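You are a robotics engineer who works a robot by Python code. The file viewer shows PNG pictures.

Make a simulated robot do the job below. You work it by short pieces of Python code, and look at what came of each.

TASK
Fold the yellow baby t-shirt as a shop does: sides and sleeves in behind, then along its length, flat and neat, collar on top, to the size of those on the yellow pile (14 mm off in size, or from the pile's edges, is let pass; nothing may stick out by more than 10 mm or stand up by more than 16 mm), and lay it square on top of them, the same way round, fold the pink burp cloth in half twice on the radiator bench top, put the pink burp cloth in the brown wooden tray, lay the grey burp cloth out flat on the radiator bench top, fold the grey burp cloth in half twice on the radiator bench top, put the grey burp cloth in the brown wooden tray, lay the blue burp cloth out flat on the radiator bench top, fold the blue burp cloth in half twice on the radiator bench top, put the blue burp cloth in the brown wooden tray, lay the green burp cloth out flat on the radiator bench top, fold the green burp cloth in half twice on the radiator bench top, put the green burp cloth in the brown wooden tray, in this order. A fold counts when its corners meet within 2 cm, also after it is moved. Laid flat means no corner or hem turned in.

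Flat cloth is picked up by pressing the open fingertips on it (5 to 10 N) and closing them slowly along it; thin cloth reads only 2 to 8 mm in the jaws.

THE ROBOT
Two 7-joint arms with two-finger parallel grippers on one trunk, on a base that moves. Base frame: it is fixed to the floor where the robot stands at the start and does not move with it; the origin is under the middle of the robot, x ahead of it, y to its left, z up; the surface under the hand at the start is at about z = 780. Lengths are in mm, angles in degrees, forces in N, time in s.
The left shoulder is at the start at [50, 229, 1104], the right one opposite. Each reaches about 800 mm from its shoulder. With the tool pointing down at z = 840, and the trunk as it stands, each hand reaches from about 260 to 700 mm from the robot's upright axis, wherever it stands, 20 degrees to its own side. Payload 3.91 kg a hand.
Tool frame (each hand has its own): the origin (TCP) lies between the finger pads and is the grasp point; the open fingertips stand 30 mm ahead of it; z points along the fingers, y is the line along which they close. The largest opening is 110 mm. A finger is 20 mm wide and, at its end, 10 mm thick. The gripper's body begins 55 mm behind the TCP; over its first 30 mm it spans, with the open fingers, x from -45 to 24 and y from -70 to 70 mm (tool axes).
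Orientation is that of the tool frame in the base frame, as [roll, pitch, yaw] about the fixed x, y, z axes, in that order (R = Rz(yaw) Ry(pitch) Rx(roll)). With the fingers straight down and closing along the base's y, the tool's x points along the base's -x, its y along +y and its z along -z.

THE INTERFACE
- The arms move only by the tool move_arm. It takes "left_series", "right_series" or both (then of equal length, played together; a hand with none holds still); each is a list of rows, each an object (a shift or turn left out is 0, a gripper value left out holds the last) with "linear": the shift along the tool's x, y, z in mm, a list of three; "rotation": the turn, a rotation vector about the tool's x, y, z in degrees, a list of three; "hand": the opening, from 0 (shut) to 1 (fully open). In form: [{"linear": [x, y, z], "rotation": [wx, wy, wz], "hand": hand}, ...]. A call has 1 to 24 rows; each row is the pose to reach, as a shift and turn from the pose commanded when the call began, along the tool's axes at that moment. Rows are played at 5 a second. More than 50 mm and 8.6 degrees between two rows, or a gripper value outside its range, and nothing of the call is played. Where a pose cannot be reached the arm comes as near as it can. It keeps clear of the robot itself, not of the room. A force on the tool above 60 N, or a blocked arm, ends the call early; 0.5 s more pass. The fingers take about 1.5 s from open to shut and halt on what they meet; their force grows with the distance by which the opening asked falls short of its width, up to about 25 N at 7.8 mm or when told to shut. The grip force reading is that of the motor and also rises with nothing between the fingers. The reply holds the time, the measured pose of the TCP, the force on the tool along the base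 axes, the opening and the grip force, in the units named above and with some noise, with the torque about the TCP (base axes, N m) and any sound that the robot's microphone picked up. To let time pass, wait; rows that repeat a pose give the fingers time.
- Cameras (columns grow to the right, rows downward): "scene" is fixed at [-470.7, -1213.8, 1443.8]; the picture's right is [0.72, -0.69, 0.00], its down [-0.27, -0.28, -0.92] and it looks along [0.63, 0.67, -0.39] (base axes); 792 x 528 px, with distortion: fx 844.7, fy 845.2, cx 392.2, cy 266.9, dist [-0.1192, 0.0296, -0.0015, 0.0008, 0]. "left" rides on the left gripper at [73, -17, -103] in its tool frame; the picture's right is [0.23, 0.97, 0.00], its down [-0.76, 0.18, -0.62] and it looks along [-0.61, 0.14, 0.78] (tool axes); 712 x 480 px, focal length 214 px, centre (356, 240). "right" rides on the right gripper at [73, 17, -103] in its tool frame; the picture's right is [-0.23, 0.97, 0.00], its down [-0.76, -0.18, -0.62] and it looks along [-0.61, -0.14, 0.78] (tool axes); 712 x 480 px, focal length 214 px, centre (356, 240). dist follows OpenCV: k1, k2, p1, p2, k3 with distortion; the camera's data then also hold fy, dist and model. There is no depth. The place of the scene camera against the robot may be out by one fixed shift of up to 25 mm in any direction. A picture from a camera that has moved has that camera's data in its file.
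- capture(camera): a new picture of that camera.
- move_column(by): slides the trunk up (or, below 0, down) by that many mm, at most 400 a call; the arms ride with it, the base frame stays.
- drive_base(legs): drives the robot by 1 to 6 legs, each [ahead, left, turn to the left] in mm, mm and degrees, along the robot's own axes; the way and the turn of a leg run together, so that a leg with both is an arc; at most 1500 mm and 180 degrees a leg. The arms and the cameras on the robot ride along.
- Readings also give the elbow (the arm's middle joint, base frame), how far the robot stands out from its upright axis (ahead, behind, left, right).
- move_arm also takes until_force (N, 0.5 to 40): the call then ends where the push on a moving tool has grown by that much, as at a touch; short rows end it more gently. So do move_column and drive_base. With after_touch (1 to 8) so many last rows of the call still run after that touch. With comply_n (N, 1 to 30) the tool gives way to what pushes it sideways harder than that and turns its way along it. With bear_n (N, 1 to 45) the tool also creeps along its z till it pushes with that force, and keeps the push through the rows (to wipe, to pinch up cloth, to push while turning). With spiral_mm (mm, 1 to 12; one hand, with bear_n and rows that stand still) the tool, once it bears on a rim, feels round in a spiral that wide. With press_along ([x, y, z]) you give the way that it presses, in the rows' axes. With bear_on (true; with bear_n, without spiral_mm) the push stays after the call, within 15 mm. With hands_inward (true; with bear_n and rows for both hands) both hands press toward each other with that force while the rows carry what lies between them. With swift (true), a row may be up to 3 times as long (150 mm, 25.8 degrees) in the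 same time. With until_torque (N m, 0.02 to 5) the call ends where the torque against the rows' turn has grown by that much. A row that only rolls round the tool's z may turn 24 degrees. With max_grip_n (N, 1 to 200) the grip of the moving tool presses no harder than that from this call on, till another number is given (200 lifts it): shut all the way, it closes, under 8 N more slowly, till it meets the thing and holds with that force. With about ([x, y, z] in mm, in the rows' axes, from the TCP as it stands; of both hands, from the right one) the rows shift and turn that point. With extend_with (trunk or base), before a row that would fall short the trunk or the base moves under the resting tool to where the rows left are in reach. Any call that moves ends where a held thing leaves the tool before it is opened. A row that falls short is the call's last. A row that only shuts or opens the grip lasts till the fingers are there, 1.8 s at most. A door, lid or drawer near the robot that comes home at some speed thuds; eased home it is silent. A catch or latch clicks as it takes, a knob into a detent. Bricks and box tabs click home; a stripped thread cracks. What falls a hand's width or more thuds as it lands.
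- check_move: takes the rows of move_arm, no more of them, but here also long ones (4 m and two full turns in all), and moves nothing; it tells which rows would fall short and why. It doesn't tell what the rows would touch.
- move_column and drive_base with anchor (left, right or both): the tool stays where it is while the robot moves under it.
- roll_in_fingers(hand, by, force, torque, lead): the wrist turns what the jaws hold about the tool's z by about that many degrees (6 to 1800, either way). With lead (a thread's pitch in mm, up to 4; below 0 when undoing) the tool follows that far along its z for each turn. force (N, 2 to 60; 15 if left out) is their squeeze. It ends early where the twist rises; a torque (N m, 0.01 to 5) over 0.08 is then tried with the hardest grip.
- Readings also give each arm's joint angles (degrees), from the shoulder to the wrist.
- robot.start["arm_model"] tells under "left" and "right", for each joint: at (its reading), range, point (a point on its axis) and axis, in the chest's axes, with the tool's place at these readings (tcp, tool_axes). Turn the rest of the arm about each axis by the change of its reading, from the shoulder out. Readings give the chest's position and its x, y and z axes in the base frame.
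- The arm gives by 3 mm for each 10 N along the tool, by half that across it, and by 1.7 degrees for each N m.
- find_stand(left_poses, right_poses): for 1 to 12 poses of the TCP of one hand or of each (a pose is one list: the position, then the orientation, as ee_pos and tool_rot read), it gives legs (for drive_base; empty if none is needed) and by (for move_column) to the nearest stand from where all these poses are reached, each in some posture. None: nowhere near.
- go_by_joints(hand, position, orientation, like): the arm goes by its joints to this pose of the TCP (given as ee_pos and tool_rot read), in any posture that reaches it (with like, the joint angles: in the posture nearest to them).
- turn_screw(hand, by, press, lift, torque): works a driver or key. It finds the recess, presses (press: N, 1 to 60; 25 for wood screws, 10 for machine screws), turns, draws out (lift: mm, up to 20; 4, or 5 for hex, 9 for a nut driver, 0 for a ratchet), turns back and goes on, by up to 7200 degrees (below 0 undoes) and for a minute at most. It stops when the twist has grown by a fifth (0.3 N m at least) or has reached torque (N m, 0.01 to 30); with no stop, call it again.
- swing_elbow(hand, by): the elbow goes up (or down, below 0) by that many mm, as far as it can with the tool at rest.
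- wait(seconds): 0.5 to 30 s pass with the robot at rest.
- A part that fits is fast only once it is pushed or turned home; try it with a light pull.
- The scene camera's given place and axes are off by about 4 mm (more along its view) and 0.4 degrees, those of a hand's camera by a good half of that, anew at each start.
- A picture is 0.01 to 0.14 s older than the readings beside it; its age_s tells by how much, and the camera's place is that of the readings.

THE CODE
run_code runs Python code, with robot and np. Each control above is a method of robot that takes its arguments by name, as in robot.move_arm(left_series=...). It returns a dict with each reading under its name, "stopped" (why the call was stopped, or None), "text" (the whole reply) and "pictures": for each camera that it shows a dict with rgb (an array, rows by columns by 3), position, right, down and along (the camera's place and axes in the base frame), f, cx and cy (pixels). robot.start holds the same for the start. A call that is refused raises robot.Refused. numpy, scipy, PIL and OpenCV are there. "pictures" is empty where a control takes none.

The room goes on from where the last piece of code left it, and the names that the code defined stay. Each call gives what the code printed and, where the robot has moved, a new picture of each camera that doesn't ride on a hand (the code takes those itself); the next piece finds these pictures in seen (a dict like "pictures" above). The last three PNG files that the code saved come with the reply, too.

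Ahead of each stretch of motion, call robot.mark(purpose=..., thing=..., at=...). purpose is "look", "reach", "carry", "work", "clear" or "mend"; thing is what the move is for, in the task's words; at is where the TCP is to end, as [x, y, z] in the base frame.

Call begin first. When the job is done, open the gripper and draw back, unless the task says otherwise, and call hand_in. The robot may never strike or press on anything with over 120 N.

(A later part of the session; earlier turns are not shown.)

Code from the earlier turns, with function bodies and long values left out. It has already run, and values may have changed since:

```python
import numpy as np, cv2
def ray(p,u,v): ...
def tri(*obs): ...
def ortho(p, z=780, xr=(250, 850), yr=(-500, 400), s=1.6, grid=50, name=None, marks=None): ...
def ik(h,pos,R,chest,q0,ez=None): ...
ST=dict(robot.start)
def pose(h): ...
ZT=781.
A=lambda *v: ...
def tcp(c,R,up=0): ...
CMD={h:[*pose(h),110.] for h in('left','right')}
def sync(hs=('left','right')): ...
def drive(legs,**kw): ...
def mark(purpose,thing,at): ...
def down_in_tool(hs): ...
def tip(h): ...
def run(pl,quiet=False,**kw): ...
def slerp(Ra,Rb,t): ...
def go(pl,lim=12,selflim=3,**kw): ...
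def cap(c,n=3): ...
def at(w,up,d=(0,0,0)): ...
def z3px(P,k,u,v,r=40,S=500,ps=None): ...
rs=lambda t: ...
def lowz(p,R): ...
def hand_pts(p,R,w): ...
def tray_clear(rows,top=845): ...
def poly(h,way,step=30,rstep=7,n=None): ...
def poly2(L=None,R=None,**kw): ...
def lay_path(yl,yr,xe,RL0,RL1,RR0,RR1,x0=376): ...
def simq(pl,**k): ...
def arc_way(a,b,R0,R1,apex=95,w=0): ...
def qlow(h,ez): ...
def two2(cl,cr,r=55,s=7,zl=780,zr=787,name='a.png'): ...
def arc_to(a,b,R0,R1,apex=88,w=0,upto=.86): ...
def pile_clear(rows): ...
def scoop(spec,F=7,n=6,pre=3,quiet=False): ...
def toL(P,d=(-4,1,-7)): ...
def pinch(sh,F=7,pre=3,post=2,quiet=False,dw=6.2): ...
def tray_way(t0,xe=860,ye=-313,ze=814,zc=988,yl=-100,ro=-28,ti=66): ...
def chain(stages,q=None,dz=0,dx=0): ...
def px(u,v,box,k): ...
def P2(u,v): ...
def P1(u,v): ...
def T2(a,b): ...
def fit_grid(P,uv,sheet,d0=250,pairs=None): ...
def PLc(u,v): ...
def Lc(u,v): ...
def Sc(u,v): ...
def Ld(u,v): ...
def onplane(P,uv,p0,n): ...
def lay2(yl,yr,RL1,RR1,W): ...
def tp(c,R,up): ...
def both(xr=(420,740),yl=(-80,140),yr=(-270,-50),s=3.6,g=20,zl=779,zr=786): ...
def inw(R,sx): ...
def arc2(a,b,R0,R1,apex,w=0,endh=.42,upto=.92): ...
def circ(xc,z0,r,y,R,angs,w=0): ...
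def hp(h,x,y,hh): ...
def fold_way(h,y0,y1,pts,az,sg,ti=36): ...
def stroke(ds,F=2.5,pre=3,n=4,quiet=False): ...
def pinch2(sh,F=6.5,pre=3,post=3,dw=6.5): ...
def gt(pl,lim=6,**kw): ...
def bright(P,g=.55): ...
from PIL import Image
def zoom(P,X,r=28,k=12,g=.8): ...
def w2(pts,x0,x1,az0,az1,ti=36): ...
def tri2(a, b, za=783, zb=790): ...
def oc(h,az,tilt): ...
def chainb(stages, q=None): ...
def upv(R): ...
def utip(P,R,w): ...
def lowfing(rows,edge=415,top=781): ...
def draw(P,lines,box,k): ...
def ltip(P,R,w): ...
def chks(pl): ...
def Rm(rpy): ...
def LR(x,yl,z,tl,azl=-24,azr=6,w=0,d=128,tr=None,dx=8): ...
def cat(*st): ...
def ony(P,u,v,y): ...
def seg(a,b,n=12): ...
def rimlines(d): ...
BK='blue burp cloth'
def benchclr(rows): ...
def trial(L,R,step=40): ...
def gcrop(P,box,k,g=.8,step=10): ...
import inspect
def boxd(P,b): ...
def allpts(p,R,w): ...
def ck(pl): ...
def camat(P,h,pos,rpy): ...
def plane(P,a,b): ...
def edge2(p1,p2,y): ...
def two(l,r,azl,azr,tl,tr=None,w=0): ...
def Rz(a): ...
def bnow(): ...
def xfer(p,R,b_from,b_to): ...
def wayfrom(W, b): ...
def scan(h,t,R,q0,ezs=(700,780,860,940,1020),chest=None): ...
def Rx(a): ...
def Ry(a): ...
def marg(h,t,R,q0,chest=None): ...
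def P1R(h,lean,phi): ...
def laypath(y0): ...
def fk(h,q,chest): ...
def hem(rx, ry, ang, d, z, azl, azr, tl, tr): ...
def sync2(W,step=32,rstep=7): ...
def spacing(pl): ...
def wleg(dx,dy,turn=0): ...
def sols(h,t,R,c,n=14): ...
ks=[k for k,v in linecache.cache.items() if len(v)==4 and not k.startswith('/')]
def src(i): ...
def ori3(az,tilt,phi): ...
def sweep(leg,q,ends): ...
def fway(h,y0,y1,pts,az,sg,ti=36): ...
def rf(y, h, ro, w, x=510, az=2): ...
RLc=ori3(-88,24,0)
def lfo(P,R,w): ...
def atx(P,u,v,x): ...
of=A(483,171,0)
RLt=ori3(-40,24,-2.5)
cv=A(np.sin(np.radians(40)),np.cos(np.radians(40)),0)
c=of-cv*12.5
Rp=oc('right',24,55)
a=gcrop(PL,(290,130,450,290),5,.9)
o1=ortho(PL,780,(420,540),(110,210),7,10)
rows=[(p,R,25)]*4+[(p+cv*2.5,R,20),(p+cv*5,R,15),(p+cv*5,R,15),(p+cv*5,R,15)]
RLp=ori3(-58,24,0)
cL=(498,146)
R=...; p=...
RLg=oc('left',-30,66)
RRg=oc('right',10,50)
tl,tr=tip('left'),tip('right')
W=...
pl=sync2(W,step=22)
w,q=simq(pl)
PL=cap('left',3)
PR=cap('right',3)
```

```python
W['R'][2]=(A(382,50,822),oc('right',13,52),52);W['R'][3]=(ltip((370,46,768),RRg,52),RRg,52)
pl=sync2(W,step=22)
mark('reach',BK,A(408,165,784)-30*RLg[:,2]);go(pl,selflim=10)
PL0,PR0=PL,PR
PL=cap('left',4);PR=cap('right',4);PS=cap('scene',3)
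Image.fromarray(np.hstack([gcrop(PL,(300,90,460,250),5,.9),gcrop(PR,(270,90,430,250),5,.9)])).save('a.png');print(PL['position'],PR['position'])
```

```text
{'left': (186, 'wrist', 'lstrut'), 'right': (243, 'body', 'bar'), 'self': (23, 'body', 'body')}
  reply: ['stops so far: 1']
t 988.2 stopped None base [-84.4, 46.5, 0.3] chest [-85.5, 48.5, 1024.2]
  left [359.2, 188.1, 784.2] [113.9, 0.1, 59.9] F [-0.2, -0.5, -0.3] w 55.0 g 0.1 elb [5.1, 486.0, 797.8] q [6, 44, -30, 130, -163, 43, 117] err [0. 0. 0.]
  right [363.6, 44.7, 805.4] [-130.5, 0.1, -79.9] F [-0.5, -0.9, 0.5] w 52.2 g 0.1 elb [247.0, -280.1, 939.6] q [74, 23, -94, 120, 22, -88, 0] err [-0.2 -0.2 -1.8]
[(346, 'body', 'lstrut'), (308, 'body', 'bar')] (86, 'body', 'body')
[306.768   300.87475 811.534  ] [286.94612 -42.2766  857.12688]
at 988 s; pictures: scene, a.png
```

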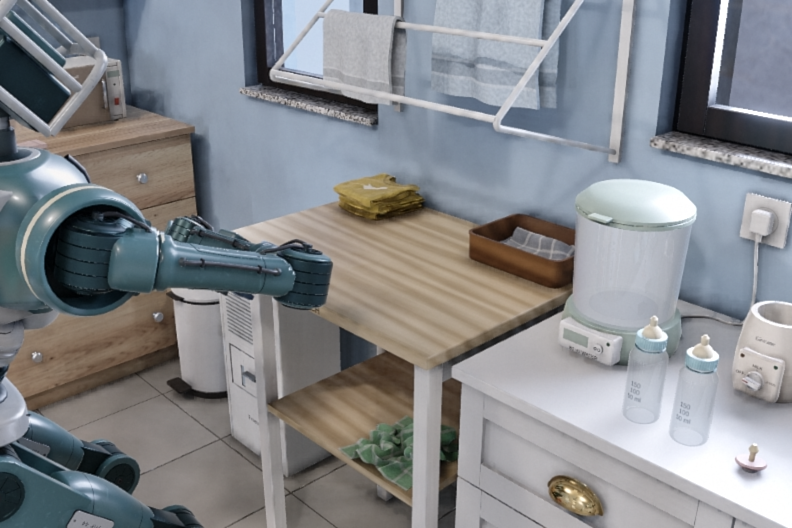

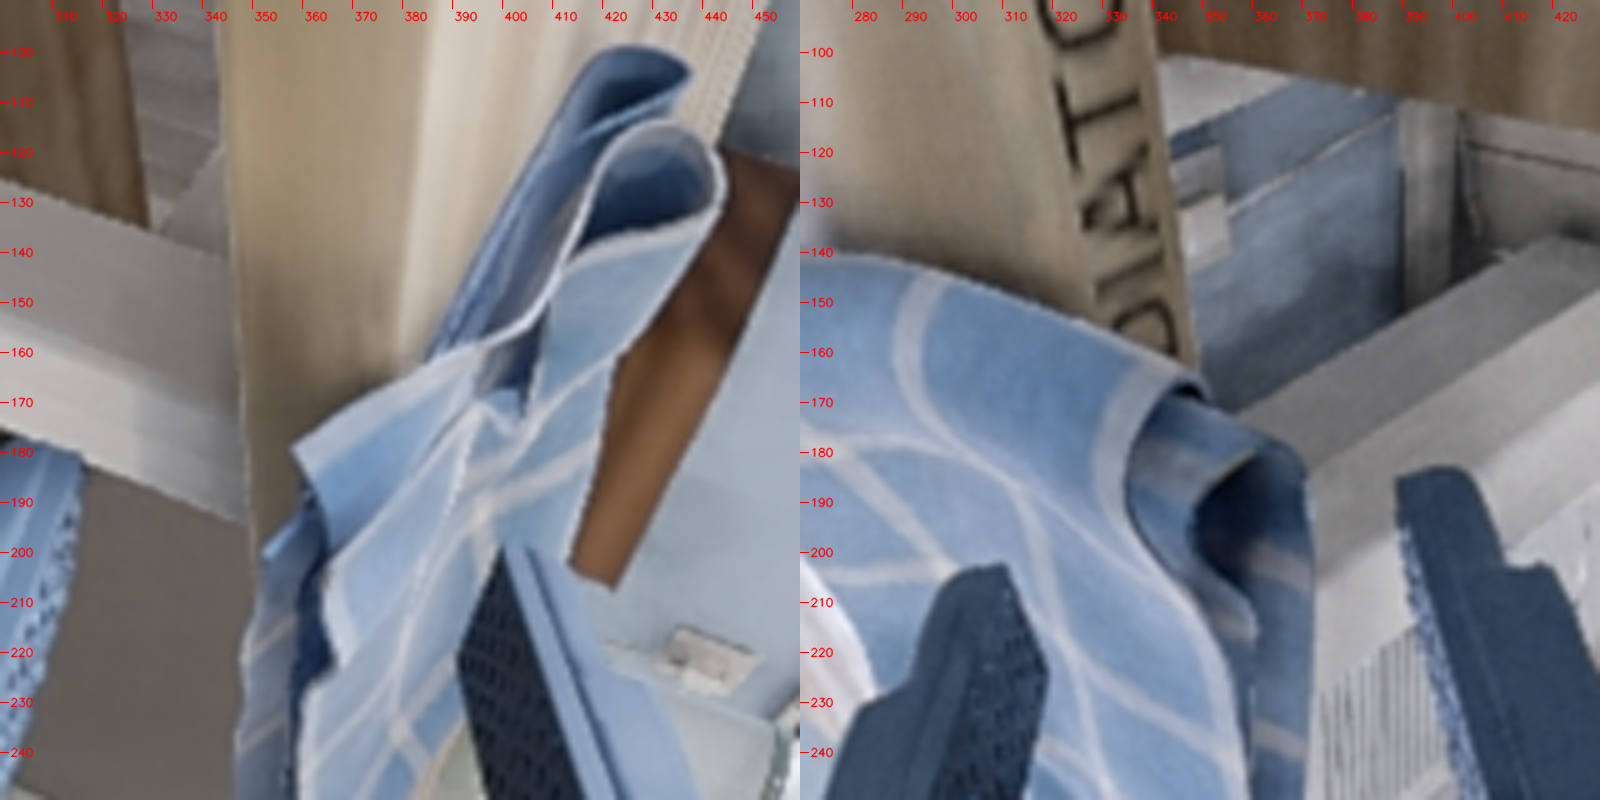

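```python
print('L3',tri((PL0,360.5,119.5),(PL,358.5,179)),'L2',tri((PL0,329.5,117),(PL,352,200)),'L4',tri((PL0,333.5,134),(PL,364.5,204)),'L1',tri((PL0,346,131),(PL,359,187)))
print('edge L',[atx(PL,381,130,x).tolist() for x in(411,414,417)],'bottom',[atx(PL,345,130,x).tolist() for x in(411,414,417)])
print('outer loop',tri((PR0,475,191),(PR,346,166)),'inner',tri((PR0,493,218),(PR,365,180)))
print('edge R',[atx(PR,317,110,x).tolist() for x in(414,418,422)],[atx(PR,341,110,x).tolist() for x in(414,418,422)])
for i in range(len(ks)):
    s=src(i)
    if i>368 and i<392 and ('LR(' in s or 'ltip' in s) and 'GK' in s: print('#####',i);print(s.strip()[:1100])
```

```text
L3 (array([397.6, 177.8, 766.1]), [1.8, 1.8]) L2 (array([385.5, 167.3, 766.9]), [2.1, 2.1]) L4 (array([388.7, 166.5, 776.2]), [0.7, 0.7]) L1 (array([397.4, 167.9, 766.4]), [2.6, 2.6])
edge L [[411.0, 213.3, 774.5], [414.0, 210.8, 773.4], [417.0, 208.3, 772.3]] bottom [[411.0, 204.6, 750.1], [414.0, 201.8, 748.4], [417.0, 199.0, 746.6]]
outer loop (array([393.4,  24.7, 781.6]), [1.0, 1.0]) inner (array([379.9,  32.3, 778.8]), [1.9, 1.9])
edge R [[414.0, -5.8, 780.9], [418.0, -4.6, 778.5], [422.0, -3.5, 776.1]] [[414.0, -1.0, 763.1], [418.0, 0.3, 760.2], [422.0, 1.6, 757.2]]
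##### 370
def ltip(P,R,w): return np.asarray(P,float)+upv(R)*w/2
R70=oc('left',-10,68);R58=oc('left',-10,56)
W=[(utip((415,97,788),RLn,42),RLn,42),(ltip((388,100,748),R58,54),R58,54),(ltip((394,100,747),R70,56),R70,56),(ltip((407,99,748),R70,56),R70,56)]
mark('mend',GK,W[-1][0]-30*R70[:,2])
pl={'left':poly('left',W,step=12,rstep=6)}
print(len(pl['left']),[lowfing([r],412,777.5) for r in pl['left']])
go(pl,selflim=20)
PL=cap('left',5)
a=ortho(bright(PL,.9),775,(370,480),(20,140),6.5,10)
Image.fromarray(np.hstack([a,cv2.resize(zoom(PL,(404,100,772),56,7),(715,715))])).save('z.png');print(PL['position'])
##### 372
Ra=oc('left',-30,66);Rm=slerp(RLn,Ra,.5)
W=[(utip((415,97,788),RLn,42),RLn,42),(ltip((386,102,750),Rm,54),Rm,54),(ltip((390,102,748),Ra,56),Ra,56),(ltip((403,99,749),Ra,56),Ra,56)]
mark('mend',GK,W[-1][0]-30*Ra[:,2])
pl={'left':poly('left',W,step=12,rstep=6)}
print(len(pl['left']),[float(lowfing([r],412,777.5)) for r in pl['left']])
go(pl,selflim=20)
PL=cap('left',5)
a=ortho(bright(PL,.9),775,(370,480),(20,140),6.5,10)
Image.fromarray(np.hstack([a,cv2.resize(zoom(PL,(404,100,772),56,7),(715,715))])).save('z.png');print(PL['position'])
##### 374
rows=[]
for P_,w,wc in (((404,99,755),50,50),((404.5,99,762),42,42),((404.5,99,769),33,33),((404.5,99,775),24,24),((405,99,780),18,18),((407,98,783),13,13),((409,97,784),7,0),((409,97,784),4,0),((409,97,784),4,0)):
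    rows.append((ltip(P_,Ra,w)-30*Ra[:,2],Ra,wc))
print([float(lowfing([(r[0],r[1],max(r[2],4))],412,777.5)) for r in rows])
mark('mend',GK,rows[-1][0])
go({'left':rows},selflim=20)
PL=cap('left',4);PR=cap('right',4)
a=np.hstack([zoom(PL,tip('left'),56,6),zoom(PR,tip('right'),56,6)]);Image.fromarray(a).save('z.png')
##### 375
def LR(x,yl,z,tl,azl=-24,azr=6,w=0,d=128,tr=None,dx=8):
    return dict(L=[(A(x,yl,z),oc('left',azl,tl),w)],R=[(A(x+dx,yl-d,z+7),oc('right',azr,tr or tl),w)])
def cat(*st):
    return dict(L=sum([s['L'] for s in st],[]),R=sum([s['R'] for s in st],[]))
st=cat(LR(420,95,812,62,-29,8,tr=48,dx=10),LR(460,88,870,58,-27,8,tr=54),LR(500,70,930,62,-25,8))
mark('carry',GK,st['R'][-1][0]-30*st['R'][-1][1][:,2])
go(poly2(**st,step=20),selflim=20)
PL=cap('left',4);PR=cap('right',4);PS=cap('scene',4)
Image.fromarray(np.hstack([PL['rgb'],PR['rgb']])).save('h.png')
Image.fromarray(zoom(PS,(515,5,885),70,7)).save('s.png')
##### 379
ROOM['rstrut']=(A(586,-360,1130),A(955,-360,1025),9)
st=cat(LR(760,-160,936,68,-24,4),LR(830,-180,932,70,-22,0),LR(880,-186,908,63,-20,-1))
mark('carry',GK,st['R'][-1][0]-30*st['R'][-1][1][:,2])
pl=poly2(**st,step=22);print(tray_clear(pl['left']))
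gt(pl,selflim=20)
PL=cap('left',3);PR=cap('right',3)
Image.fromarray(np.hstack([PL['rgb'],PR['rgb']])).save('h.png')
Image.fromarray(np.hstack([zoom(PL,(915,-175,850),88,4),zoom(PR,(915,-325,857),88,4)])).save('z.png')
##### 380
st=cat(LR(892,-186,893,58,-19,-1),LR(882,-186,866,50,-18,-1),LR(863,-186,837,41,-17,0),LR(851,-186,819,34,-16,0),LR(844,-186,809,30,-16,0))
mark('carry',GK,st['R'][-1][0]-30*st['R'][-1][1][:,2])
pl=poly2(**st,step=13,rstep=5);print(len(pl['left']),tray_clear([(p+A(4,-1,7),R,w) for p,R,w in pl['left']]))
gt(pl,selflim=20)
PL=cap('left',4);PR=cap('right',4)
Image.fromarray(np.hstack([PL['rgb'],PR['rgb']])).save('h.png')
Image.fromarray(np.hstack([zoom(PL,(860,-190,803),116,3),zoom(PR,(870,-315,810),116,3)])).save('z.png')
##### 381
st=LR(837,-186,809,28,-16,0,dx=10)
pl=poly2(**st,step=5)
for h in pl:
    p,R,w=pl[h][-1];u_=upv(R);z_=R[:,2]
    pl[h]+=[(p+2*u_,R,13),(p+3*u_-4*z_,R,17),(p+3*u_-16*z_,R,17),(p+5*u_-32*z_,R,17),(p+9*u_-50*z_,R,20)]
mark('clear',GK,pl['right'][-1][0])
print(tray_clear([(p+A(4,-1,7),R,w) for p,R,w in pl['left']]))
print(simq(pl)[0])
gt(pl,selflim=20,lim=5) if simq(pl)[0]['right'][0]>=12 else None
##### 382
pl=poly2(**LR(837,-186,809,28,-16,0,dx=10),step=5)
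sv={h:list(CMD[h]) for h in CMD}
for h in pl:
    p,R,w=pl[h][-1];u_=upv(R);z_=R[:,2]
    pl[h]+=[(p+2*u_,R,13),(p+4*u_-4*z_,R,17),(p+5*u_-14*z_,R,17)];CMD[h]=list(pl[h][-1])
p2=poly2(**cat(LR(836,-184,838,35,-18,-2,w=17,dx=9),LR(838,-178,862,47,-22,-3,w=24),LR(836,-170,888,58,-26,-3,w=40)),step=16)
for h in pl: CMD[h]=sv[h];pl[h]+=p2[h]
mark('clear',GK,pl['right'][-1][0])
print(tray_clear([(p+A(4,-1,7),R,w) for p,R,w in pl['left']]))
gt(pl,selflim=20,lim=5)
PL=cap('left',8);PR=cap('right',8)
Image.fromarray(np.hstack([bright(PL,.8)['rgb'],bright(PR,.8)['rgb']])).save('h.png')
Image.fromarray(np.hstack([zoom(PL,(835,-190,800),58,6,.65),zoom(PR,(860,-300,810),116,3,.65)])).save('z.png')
at 988 s; pictures: none, as the robot has not moved
```

```python
def LB(x,yl,z,tl,azl=-24,azr=6,w=0,tr=None,dx=7): return LR(x,yl,z,tl,azl,azr,w,121,tr,dx)
G=dict(L=[(ltip((403,162,748),RLg,56),RLg,56),(A(409,161,784),RLg,0)],R=[(ltip((404,42,770),RRg,52),RRg,52),(A(416,40,790),RRg,0)])
Lf=cat(LB(420,161,812,62,-30,10,tr=50),LB(460,161,870,58,-29,9,tr=54),LB(500,161,930,62,-28,8))
bTr=(116,-250,0.3)
Tr=cat(LB(760,-160,942,68,-26,4),LB(830,-180,940,70,-24,0),LB(880,-184,918,64,-22,-1),LB(892,-184,904,59,-21,-1),LB(882,-184,878,52,-20,-1),LB(863,-184,849,43,-19,0),LB(851,-184,831,37,-18,0),LB(837,-184,821,32,-18,0))
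Wn=cat(G,Lf,wayfrom(Tr,bTr))
pl=sync2(Wn,step=30);print(len(pl['left']),ck(pl))
q={h:np.array(ST[h+'_joint angles'],float) for h in CMD};c=np.array(ST['chest position'],float)
for i in range(len(pl['left'])):
    q['left'],e,pts=ik('left',pl['left'][i][0],pl['left'][i][1],c,q['left'])
    if i%2==0: print(i,(pl['left'][i][0]+30*pl['left'][i][1][:,2]).round(),round(e,1),q['left'].round().astype(int).tolist(),pts[3].round())
```

```text
23 every row is in reach
0 [412. 157. 773.] 0.0 [13, 39, -34, 125, -162, 45, 115] [ 34. 465. 786.]
2 [412. 158. 776.] 0.0 [13, 39, -34, 125, -162, 46, 115] [ 34. 466. 787.]
4 [409. 161. 780.] 0.0 [13, 40, -33, 126, -161, 46, 115] [ 34. 469. 790.]
6 [420. 161. 813.] 0.0 [22, 40, -33, 127, -153, 57, 114] [ 70. 468. 803.]
8 [454. 161. 862.] 0.0 [36, 36, -34, 122, -144, 68, 113] [125. 453. 825.]
10 [486. 161. 916.] 0.0 [45, 33, -32, 117, -141, 71, 112] [161. 439. 848.]
12 [531. 150. 939.] 0.0 [49, 28, -33, 108, -144, 66, 110] [184. 416. 855.]
14 [588. 127. 942.] 0.0 [53, 21, -36, 95, -149, 58, 108] [208. 379. 862.]
16 [645. 115. 937.] 0.0 [60, 14, -38, 77, -150, 52, 104] [233. 344. 884.]
18 [691. 112. 905.] 0.0 [68, 7, -39, 55, -146, 52, 98] [256. 303. 925.]
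20 [668. 112. 857.] 0.0 [70, 5, -41, 51, -145, 63, 100] [259. 291. 931.]
22 [637. 112. 821.] 0.0 [71, 2, -43, 46, -143, 74, 100] [262. 276. 939.]
at 988 s; pictures: scene
```

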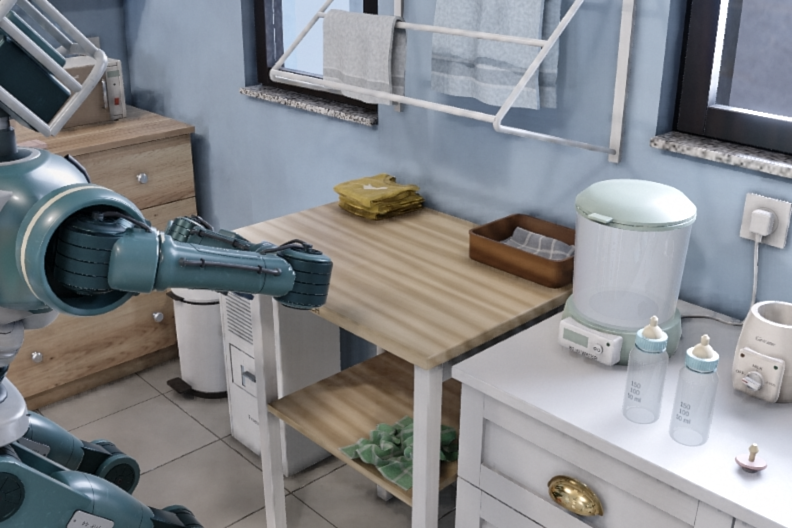

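```python
W=dict(L=[(ltip((388,171,747),RLg,56),RLg,56),(ltip((403,164,748),RLg,56),RLg,56)],R=[(ltip((388,44,767),RRg,52),RRg,52),(ltip((403,42,768),RRg,52),RRg,52)])
pl=sync2(W,step=11)
for P_,Q_,w,wc in (((404,163,754),(405,42,771),50,50),((404.5,163,761),(407,41,774),42,42),((404.5,163,768),(408,41,778),33,33),((404.5,163,774),(409,41,781),24,24),((405,163,779),(411,40,784),18,18),((407,162,782),(413,40,786),13,13),((409,161,783),(415,40,788),7,0),((409,161,783),(415,40,788),4,0),((409,161,783),(415,40,788),4,0),((409,161,783),(415,40,788),4,0)):
    pl['left'].append((ltip(P_,RLg,w)-30*RLg[:,2],RLg,wc));pl['right'].append((ltip(Q_,RRg,min(w,47))-30*RRg[:,2],RRg,min(wc,47)))
print([float(lowfing([(r[0],r[1],max(r[2],4))],412,776)) for r in pl['left']],[float(lowfing([(r[0],r[1],max(r[2],4))],415,783)) for r in pl['right']])
mark('reach',BK,pl['left'][-1][0]);go(pl,selflim=15)
PL=cap('left',4);PR=cap('right',4)
Image.fromarray(np.hstack([zoom(PL,tip('left'),64,6),zoom(PR,tip('right'),64,6)])).save('a.png')
```

```text
[23.0, 19.9, 12.3, 4.5, 3.0, 2.5, 2.5, 2.5, 3.6, 3.5, 1.0, 1.5, 1.5, 1.5] [24.1, 23.8, 17.9, 10.3, 8.3, 6.3, 5.3, 4.3, 2.5, 3.0, 3.6, 4.6, 4.6, 4.6]
{'left': (317, 'body', 'lstrut'), 'right': (283, 'body', 'bar'), 'self': (73, 'body', 'body')}
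  reply: ['stops so far: 1']
t 991.7 stopped None base [-84.4, 46.5, 0.3] chest [-85.6, 48.6, 1024.3]
  left [385.6, 173.9, 797.1] [114.0, 0.1, 60.3] F [-0.1, -0.1, 1.2] w 4.0 g 25.2 elb [34.2, 465.9, 787.0] q [13, 39, -32, 126, -161, 47, 114] err [-0.4 -0.4  0.1]
  right [394.3, 36.6, 809.2] [-130.0, 0.1, -79.8] F [1.0, -0.1, 4.3] w 5.0 g 25.0 elb [246.0, -289.0, 949.1] q [75, 24, -93, 116, 24, -83, -3] err [0.7 0.4 0.4]
[(320, 'body', 'lstrut'), (285, 'body', 'bar')] (79, 'body', 'body')
at 992 s; pictures: scene, a.png
```

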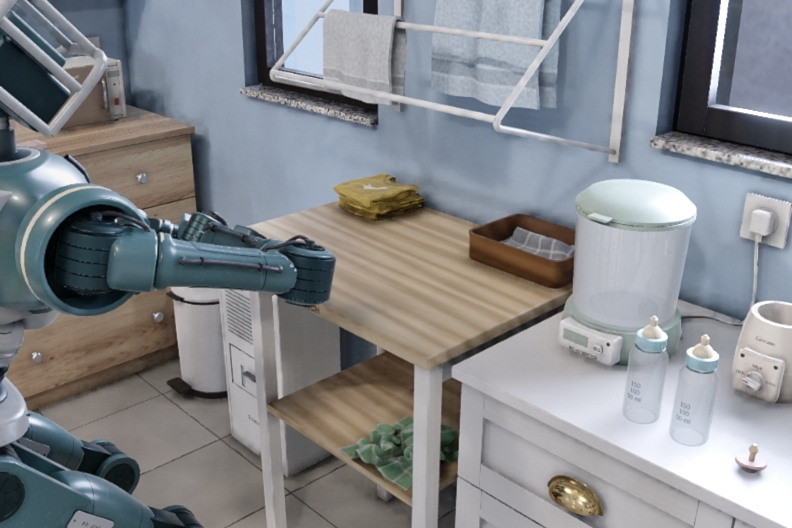

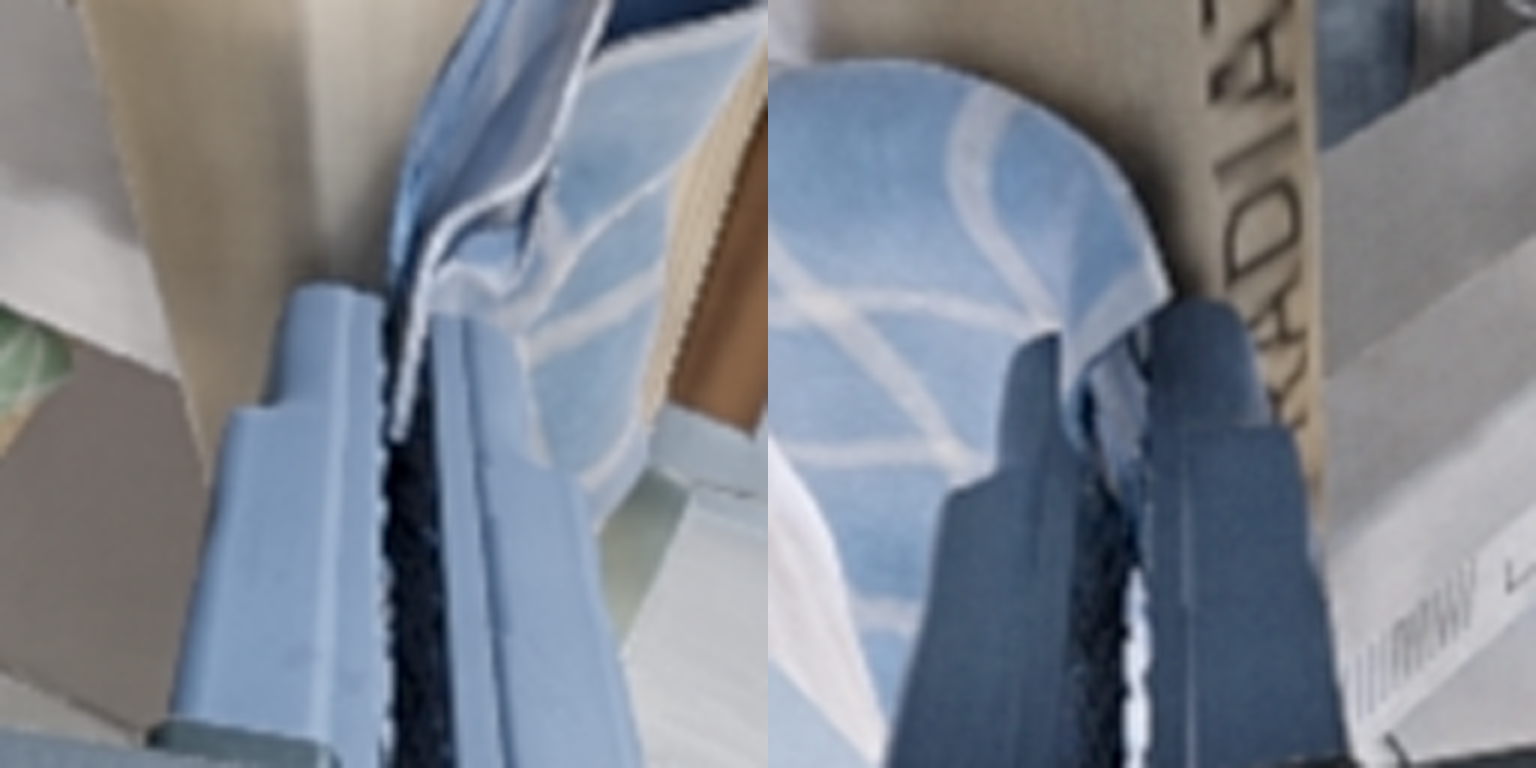

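```python
Lf=cat(LB(420,161,812,62,-30,10,tr=50,dx=6),LB(460,161,870,58,-29,9,tr=54),LB(500,161,936,62,-28,8))
pl=sync2(Lf,step=20);mark('carry',BK,pl['left'][-1][0]);go(pl,selflim=20)
PL=cap('left',4);PR=cap('right',4);PS=cap('scene',4)
Image.fromarray(np.hstack([gcrop(PL,(200,60,440,270),3.3,.8,20),gcrop(PR,(270,60,510,270),3.3,.8,20)])).save('a.png')
Image.fromarray(zoom(PS,(515,100,885),70,7)).save('s.png')
```

```text
{'left': (146, 'body', 'bar'), 'right': (141, 'body', 'bar'), 'self': (71, 'body', 'body')}
  reply: ['stops so far: 1']
t 994.0 stopped None base [-84.4, 46.5, 0.3] chest [-85.2, 48.9, 1022.8]
  left [477.5, 174.1, 949.6] [118.1, 0.1, 62.2] F [0.1, -0.5, 0.0] w 4.0 g 24.9 elb [175.0, 430.0, 852.9] q [48, 31, -31, 114, -140, 72, 110] err [ 0.9  0.7 -0.5]
  right [482.9, 36.8, 954.5] [-118.3, 0.1, -82.0] F [-0.4, -0.6, 0.2] w 4.5 g 25.0 elb [259.1, -280.9, 1015.8] q [88, 23, -84, 105, 30, -79, -12] err [0. 0. 0.]
[(146, 'body', 'bar'), (139, 'body', 'bar')] (74, 'body', 'body')
at 995 s; pictures: scene, a.png, s.png
```

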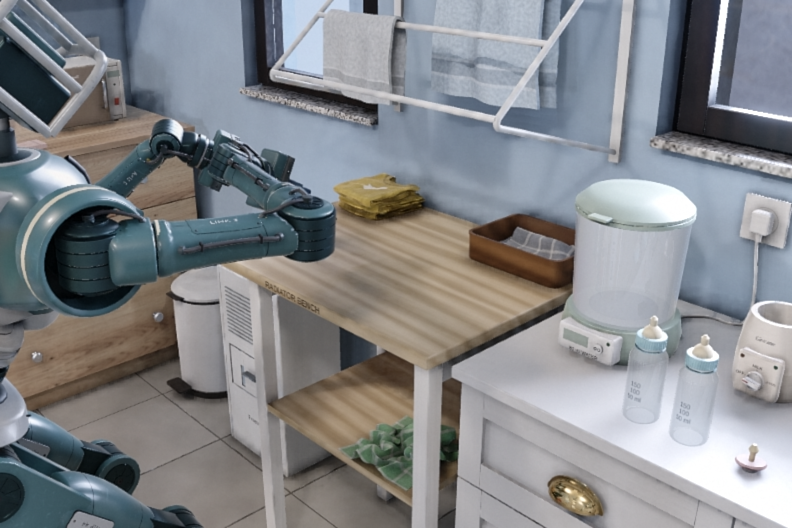

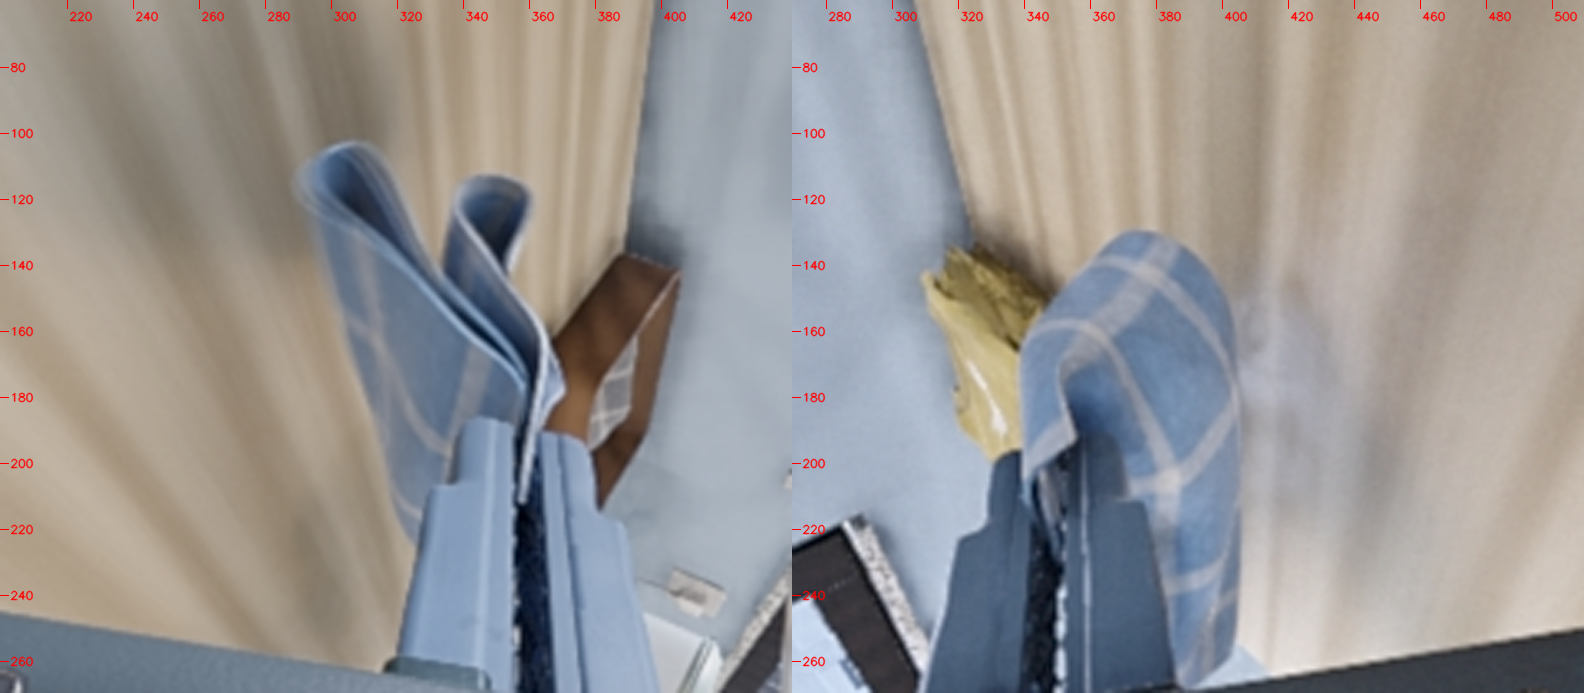

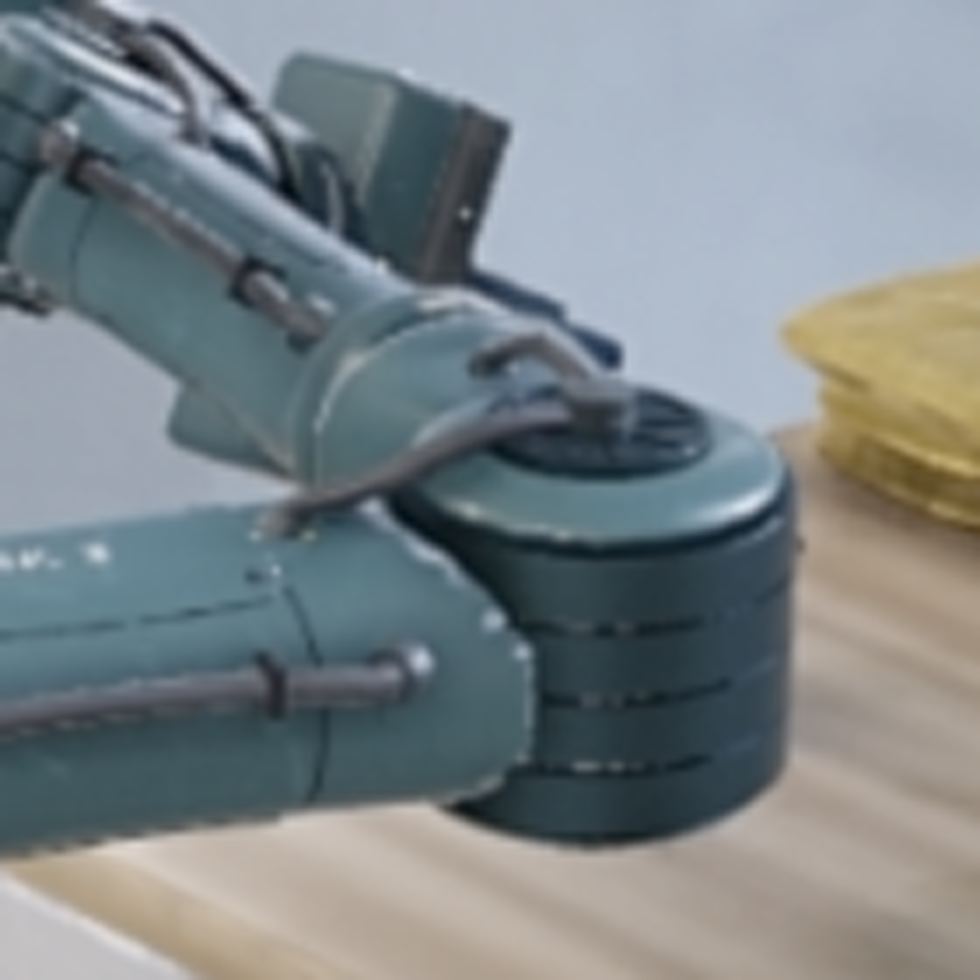

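```python
leg=wleg(116-bnow()[0],-250-bnow()[1]);q={h:np.array(ST[h+'_joint angles'],float) for h in CMD}
sw=sweep(leg,q,{h:tuple(CMD[h]) for h in CMD});print(min(s[0] for s in sw),min(s[1] for s in sw));assert min(s[0] for s in sw)[0]>25
mark('carry',BK,CMD['left'][0]+A(200,-296,0));r=drive([leg])
print([tip(h).round() for h in CMD])
PL=cap('left',4);PR=cap('right',4);PS=cap('scene',4)
Image.fromarray(np.hstack([bright(PL,.8)['rgb'],bright(PR,.8)['rgb']])).save('a.png')
st=cat(LB(760,-160,944,68,-26,4),LB(830,-180,942,70,-24,0),LB(876,-184,920,64,-22,-1))
pl=sync2(st,step=22);w,q=simq(pl);print(w,[tray_clear(pl[h]) for h in pl],ck(pl))
```

```text
(55, 'wrist', 'bar') 116.3
t 997.6 stopped None base [112.6, -243.0, 0.1] chest [113.3, -244.3, 1022.8]
  left [676.5, -121.3, 949.0] [118.2, 0.1, 62.0] F [0.4, -0.6, -0.1] w 4.0 g 25.4 elb [373.9, 136.0, 852.9] q [48, 31, -31, 114, -140, 72, 110] err [0. 0. 0.]
  right [680.6, -258.8, 953.8] [-118.3, 0.2, -82.1] F [-0.2, -0.7, 0.4] w 4.5 g 24.7 elb [456.0, -575.1, 1016.1] q [88, 23, -84, 106, 30, -79, -12] err [0. 0. 0.]
[array([ 700., -134.,  935.]), array([ 707., -255.,  940.])]
{'left': (51, 'wrist', 'bar', 1), 'lefterr': 0, 'right': (33, 'fore', 'rstrut', 8), 'righterr': 0, 'self': (54, 'body', 'body', 8)} [(np.float64(49.4), 8, [782.0, -131.0, 894.0]), (np.float64(56.8), 8, [777.0, -258.0, 901.0])] every row is in reach
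at 998 s; pictures: scene, a.png
```

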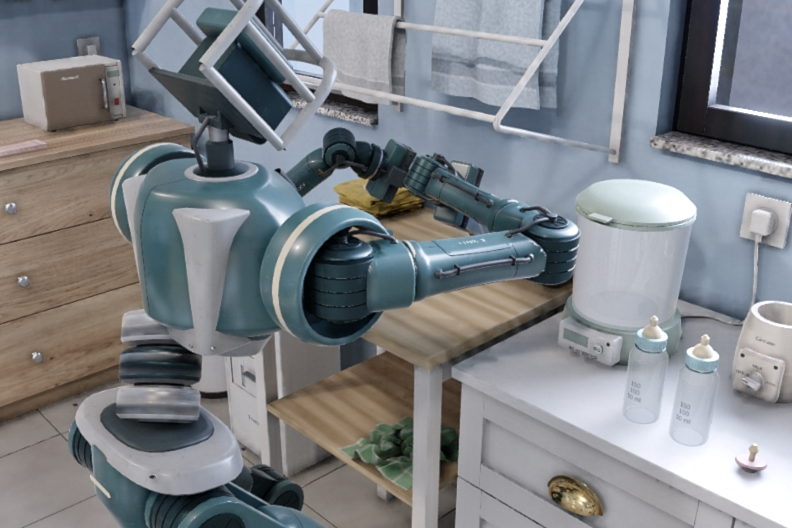

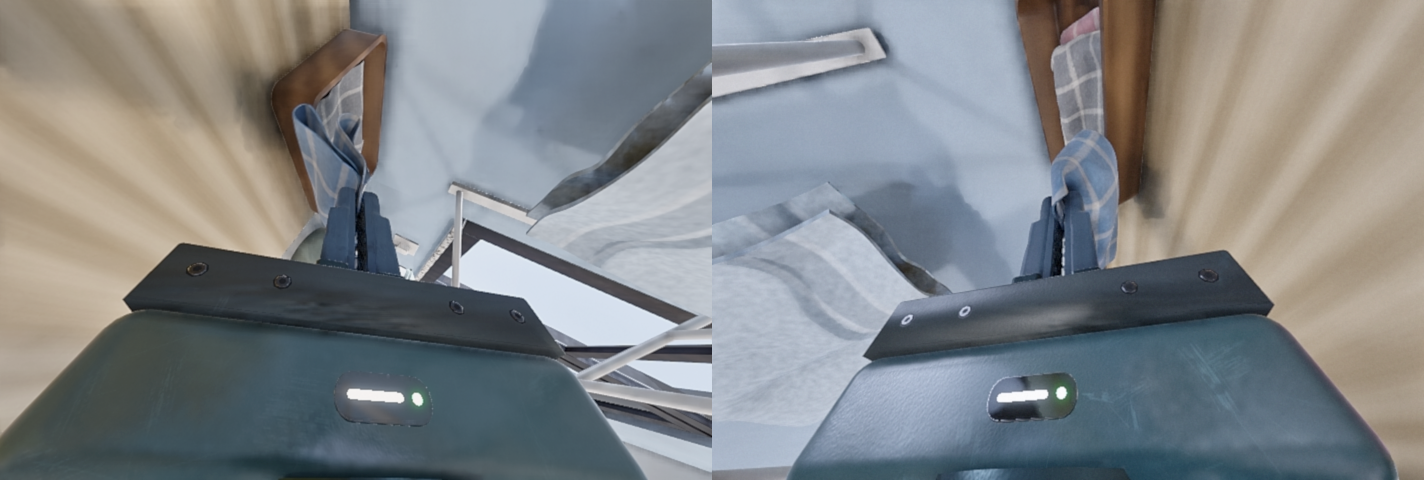

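```python
def aty(P,u,v,y): o,d=ray(P,u,v);return (o+d*(y-o[1])/d[1])
t=tip('left')
for nm,uv in dict(low=(303,104),lowb=(292,114),up=(350,113)).items():
    for dy in(15,0): X=aty(PL,*uv,t[1]+dy);print(nm,dy,(X-t).round(),round(np.linalg.norm(X-t)))
t=tip('right')
for dy in(-18,-8): X=aty(PR,378,130,t[1]+dy);print('R',dy,(X-t).round(),round(np.linalg.norm(X-t)))
Image.fromarray(np.hstack([gcrop(PL,(250,20,410,230),4,.8,20),gcrop(PR,(290,0,450,210),4,.8,20)])).save('a.png')
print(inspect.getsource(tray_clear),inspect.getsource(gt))
```

```text
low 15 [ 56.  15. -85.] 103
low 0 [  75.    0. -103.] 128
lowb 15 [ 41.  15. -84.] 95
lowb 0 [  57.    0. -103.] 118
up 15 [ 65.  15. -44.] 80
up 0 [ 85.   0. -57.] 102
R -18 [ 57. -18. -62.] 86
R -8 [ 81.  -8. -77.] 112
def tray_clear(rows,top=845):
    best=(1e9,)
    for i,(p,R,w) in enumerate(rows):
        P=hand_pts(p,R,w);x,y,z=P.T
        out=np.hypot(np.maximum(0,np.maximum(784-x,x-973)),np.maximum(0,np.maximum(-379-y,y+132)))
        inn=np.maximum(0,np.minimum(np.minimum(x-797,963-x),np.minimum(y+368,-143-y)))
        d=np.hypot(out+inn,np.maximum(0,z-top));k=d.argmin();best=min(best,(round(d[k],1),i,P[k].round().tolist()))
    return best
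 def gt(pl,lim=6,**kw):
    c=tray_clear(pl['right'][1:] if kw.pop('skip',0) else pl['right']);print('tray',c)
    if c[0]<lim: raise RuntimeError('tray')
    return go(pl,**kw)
at 998 s; pictures: a.png
```

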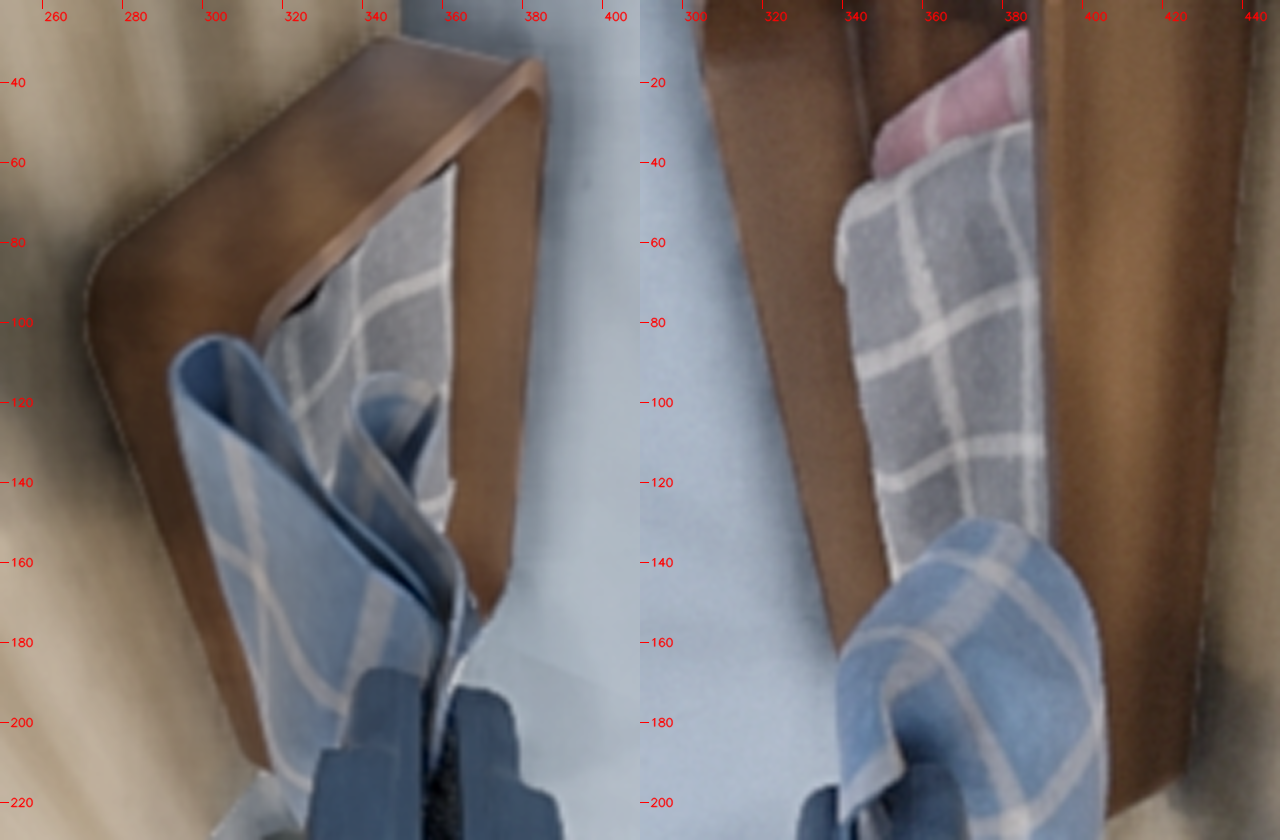

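```python
st=cat(LB(760,-160,946,68,-26,4),LB(825,-180,942,69,-24,0),LB(864,-184,922,64,-22,-1),LB(869,-184,900,59,-21,-1),LB(864,-184,876,52,-20,-1))
pl=sync2(st,step=20);print(tray_clear([(p+A(4,-1,7),R,w) for p,R,w in pl['left']]))
mark('carry',BK,A(837,-184,821)-30*oc('left',-18,32)[:,2]);gt(pl,selflim=20)
PL=cap('left',3);PR=cap('right',3)
Image.fromarray(np.hstack([gcrop(PL,(240,40,480,270),3.3,.7,20),gcrop(PR,(230,40,470,270),3.3,.7,20)])).save('a.png')
```

```text
(np.float64(37.6), 11, [773.0, -125.0, 880.0])
tray (np.float64(41.6), 11, [762.0, -258.0, 880.0])
{'left': (49, 'wrist', 'bar'), 'right': (34, 'fore', 'rstrut'), 'self': (45, 'body', 'body')}
  reply: ['stops so far: 1']
t 1000.9 stopped None base [112.4, -242.7, 0.1] chest [112.9, -243.8, 1023.0]
  left [841.1, -176.2, 895.3] [128.0, -0.2, 69.8] F [-0.1, -1.7, 0.0] w 4.0 g 25.0 elb [452.0, 10.2, 910.9] q [66, 7, -39, 60, -148, 61, 101] err [-0.7 -0.3  0.8]
  right [846.7, -303.6, 901.8] [-128.2, 0.1, -90.7] F [0.3, 0.7, 0.4] w 4.5 g 24.4 elb [472.1, -499.9, 1004.1] q [86, 9, -82, 54, 42, -59, -34] err [-0.7  1.   0.3]
[(90, 'body', 'towel'), (35, 'fore', 'rstrut')] (44, 'body', 'body')
at 1001 s; pictures: scene, a.png
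```

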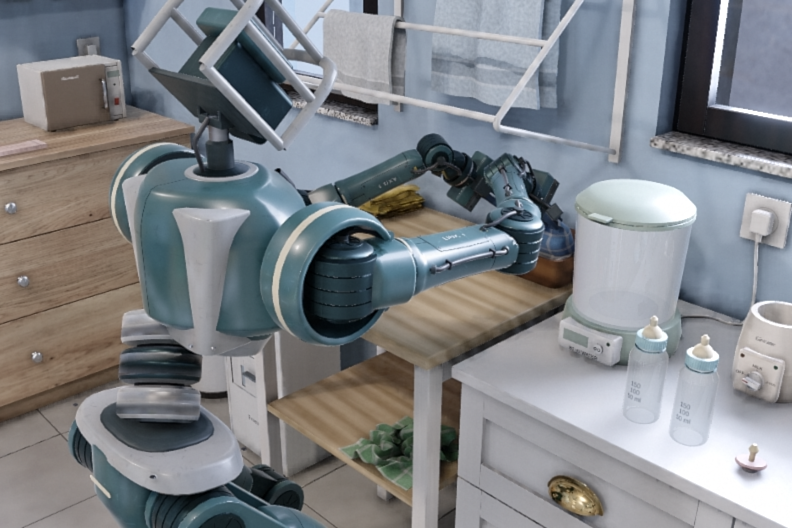

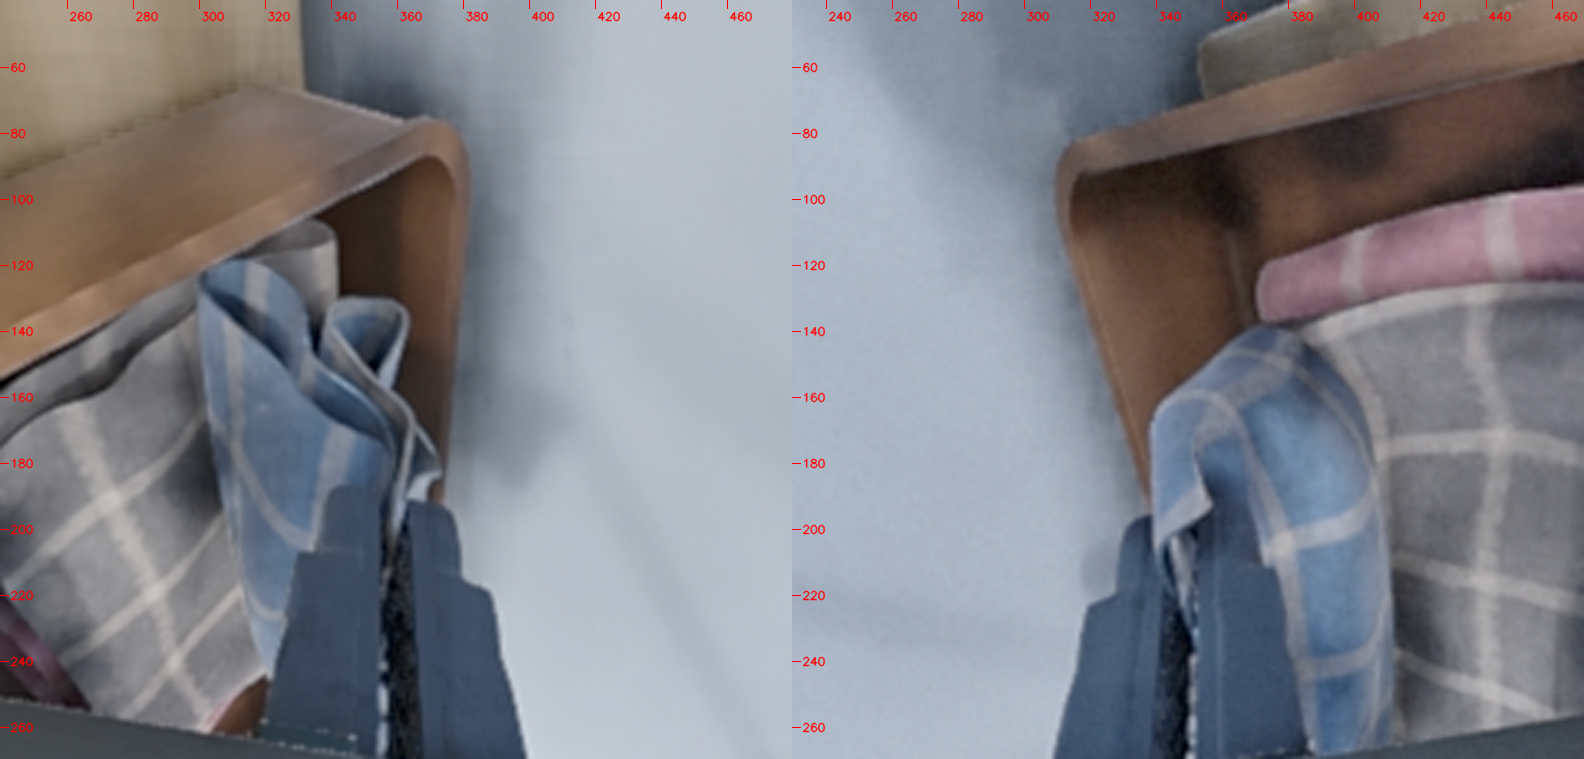

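```python
Image.fromarray(np.hstack([gcrop(PL,(325,150,395,230),10,.8),gcrop(PR,(315,160,385,240),10,.8)])).save('a.png')
```

```text
at 1001 s; pictures: a.png
```

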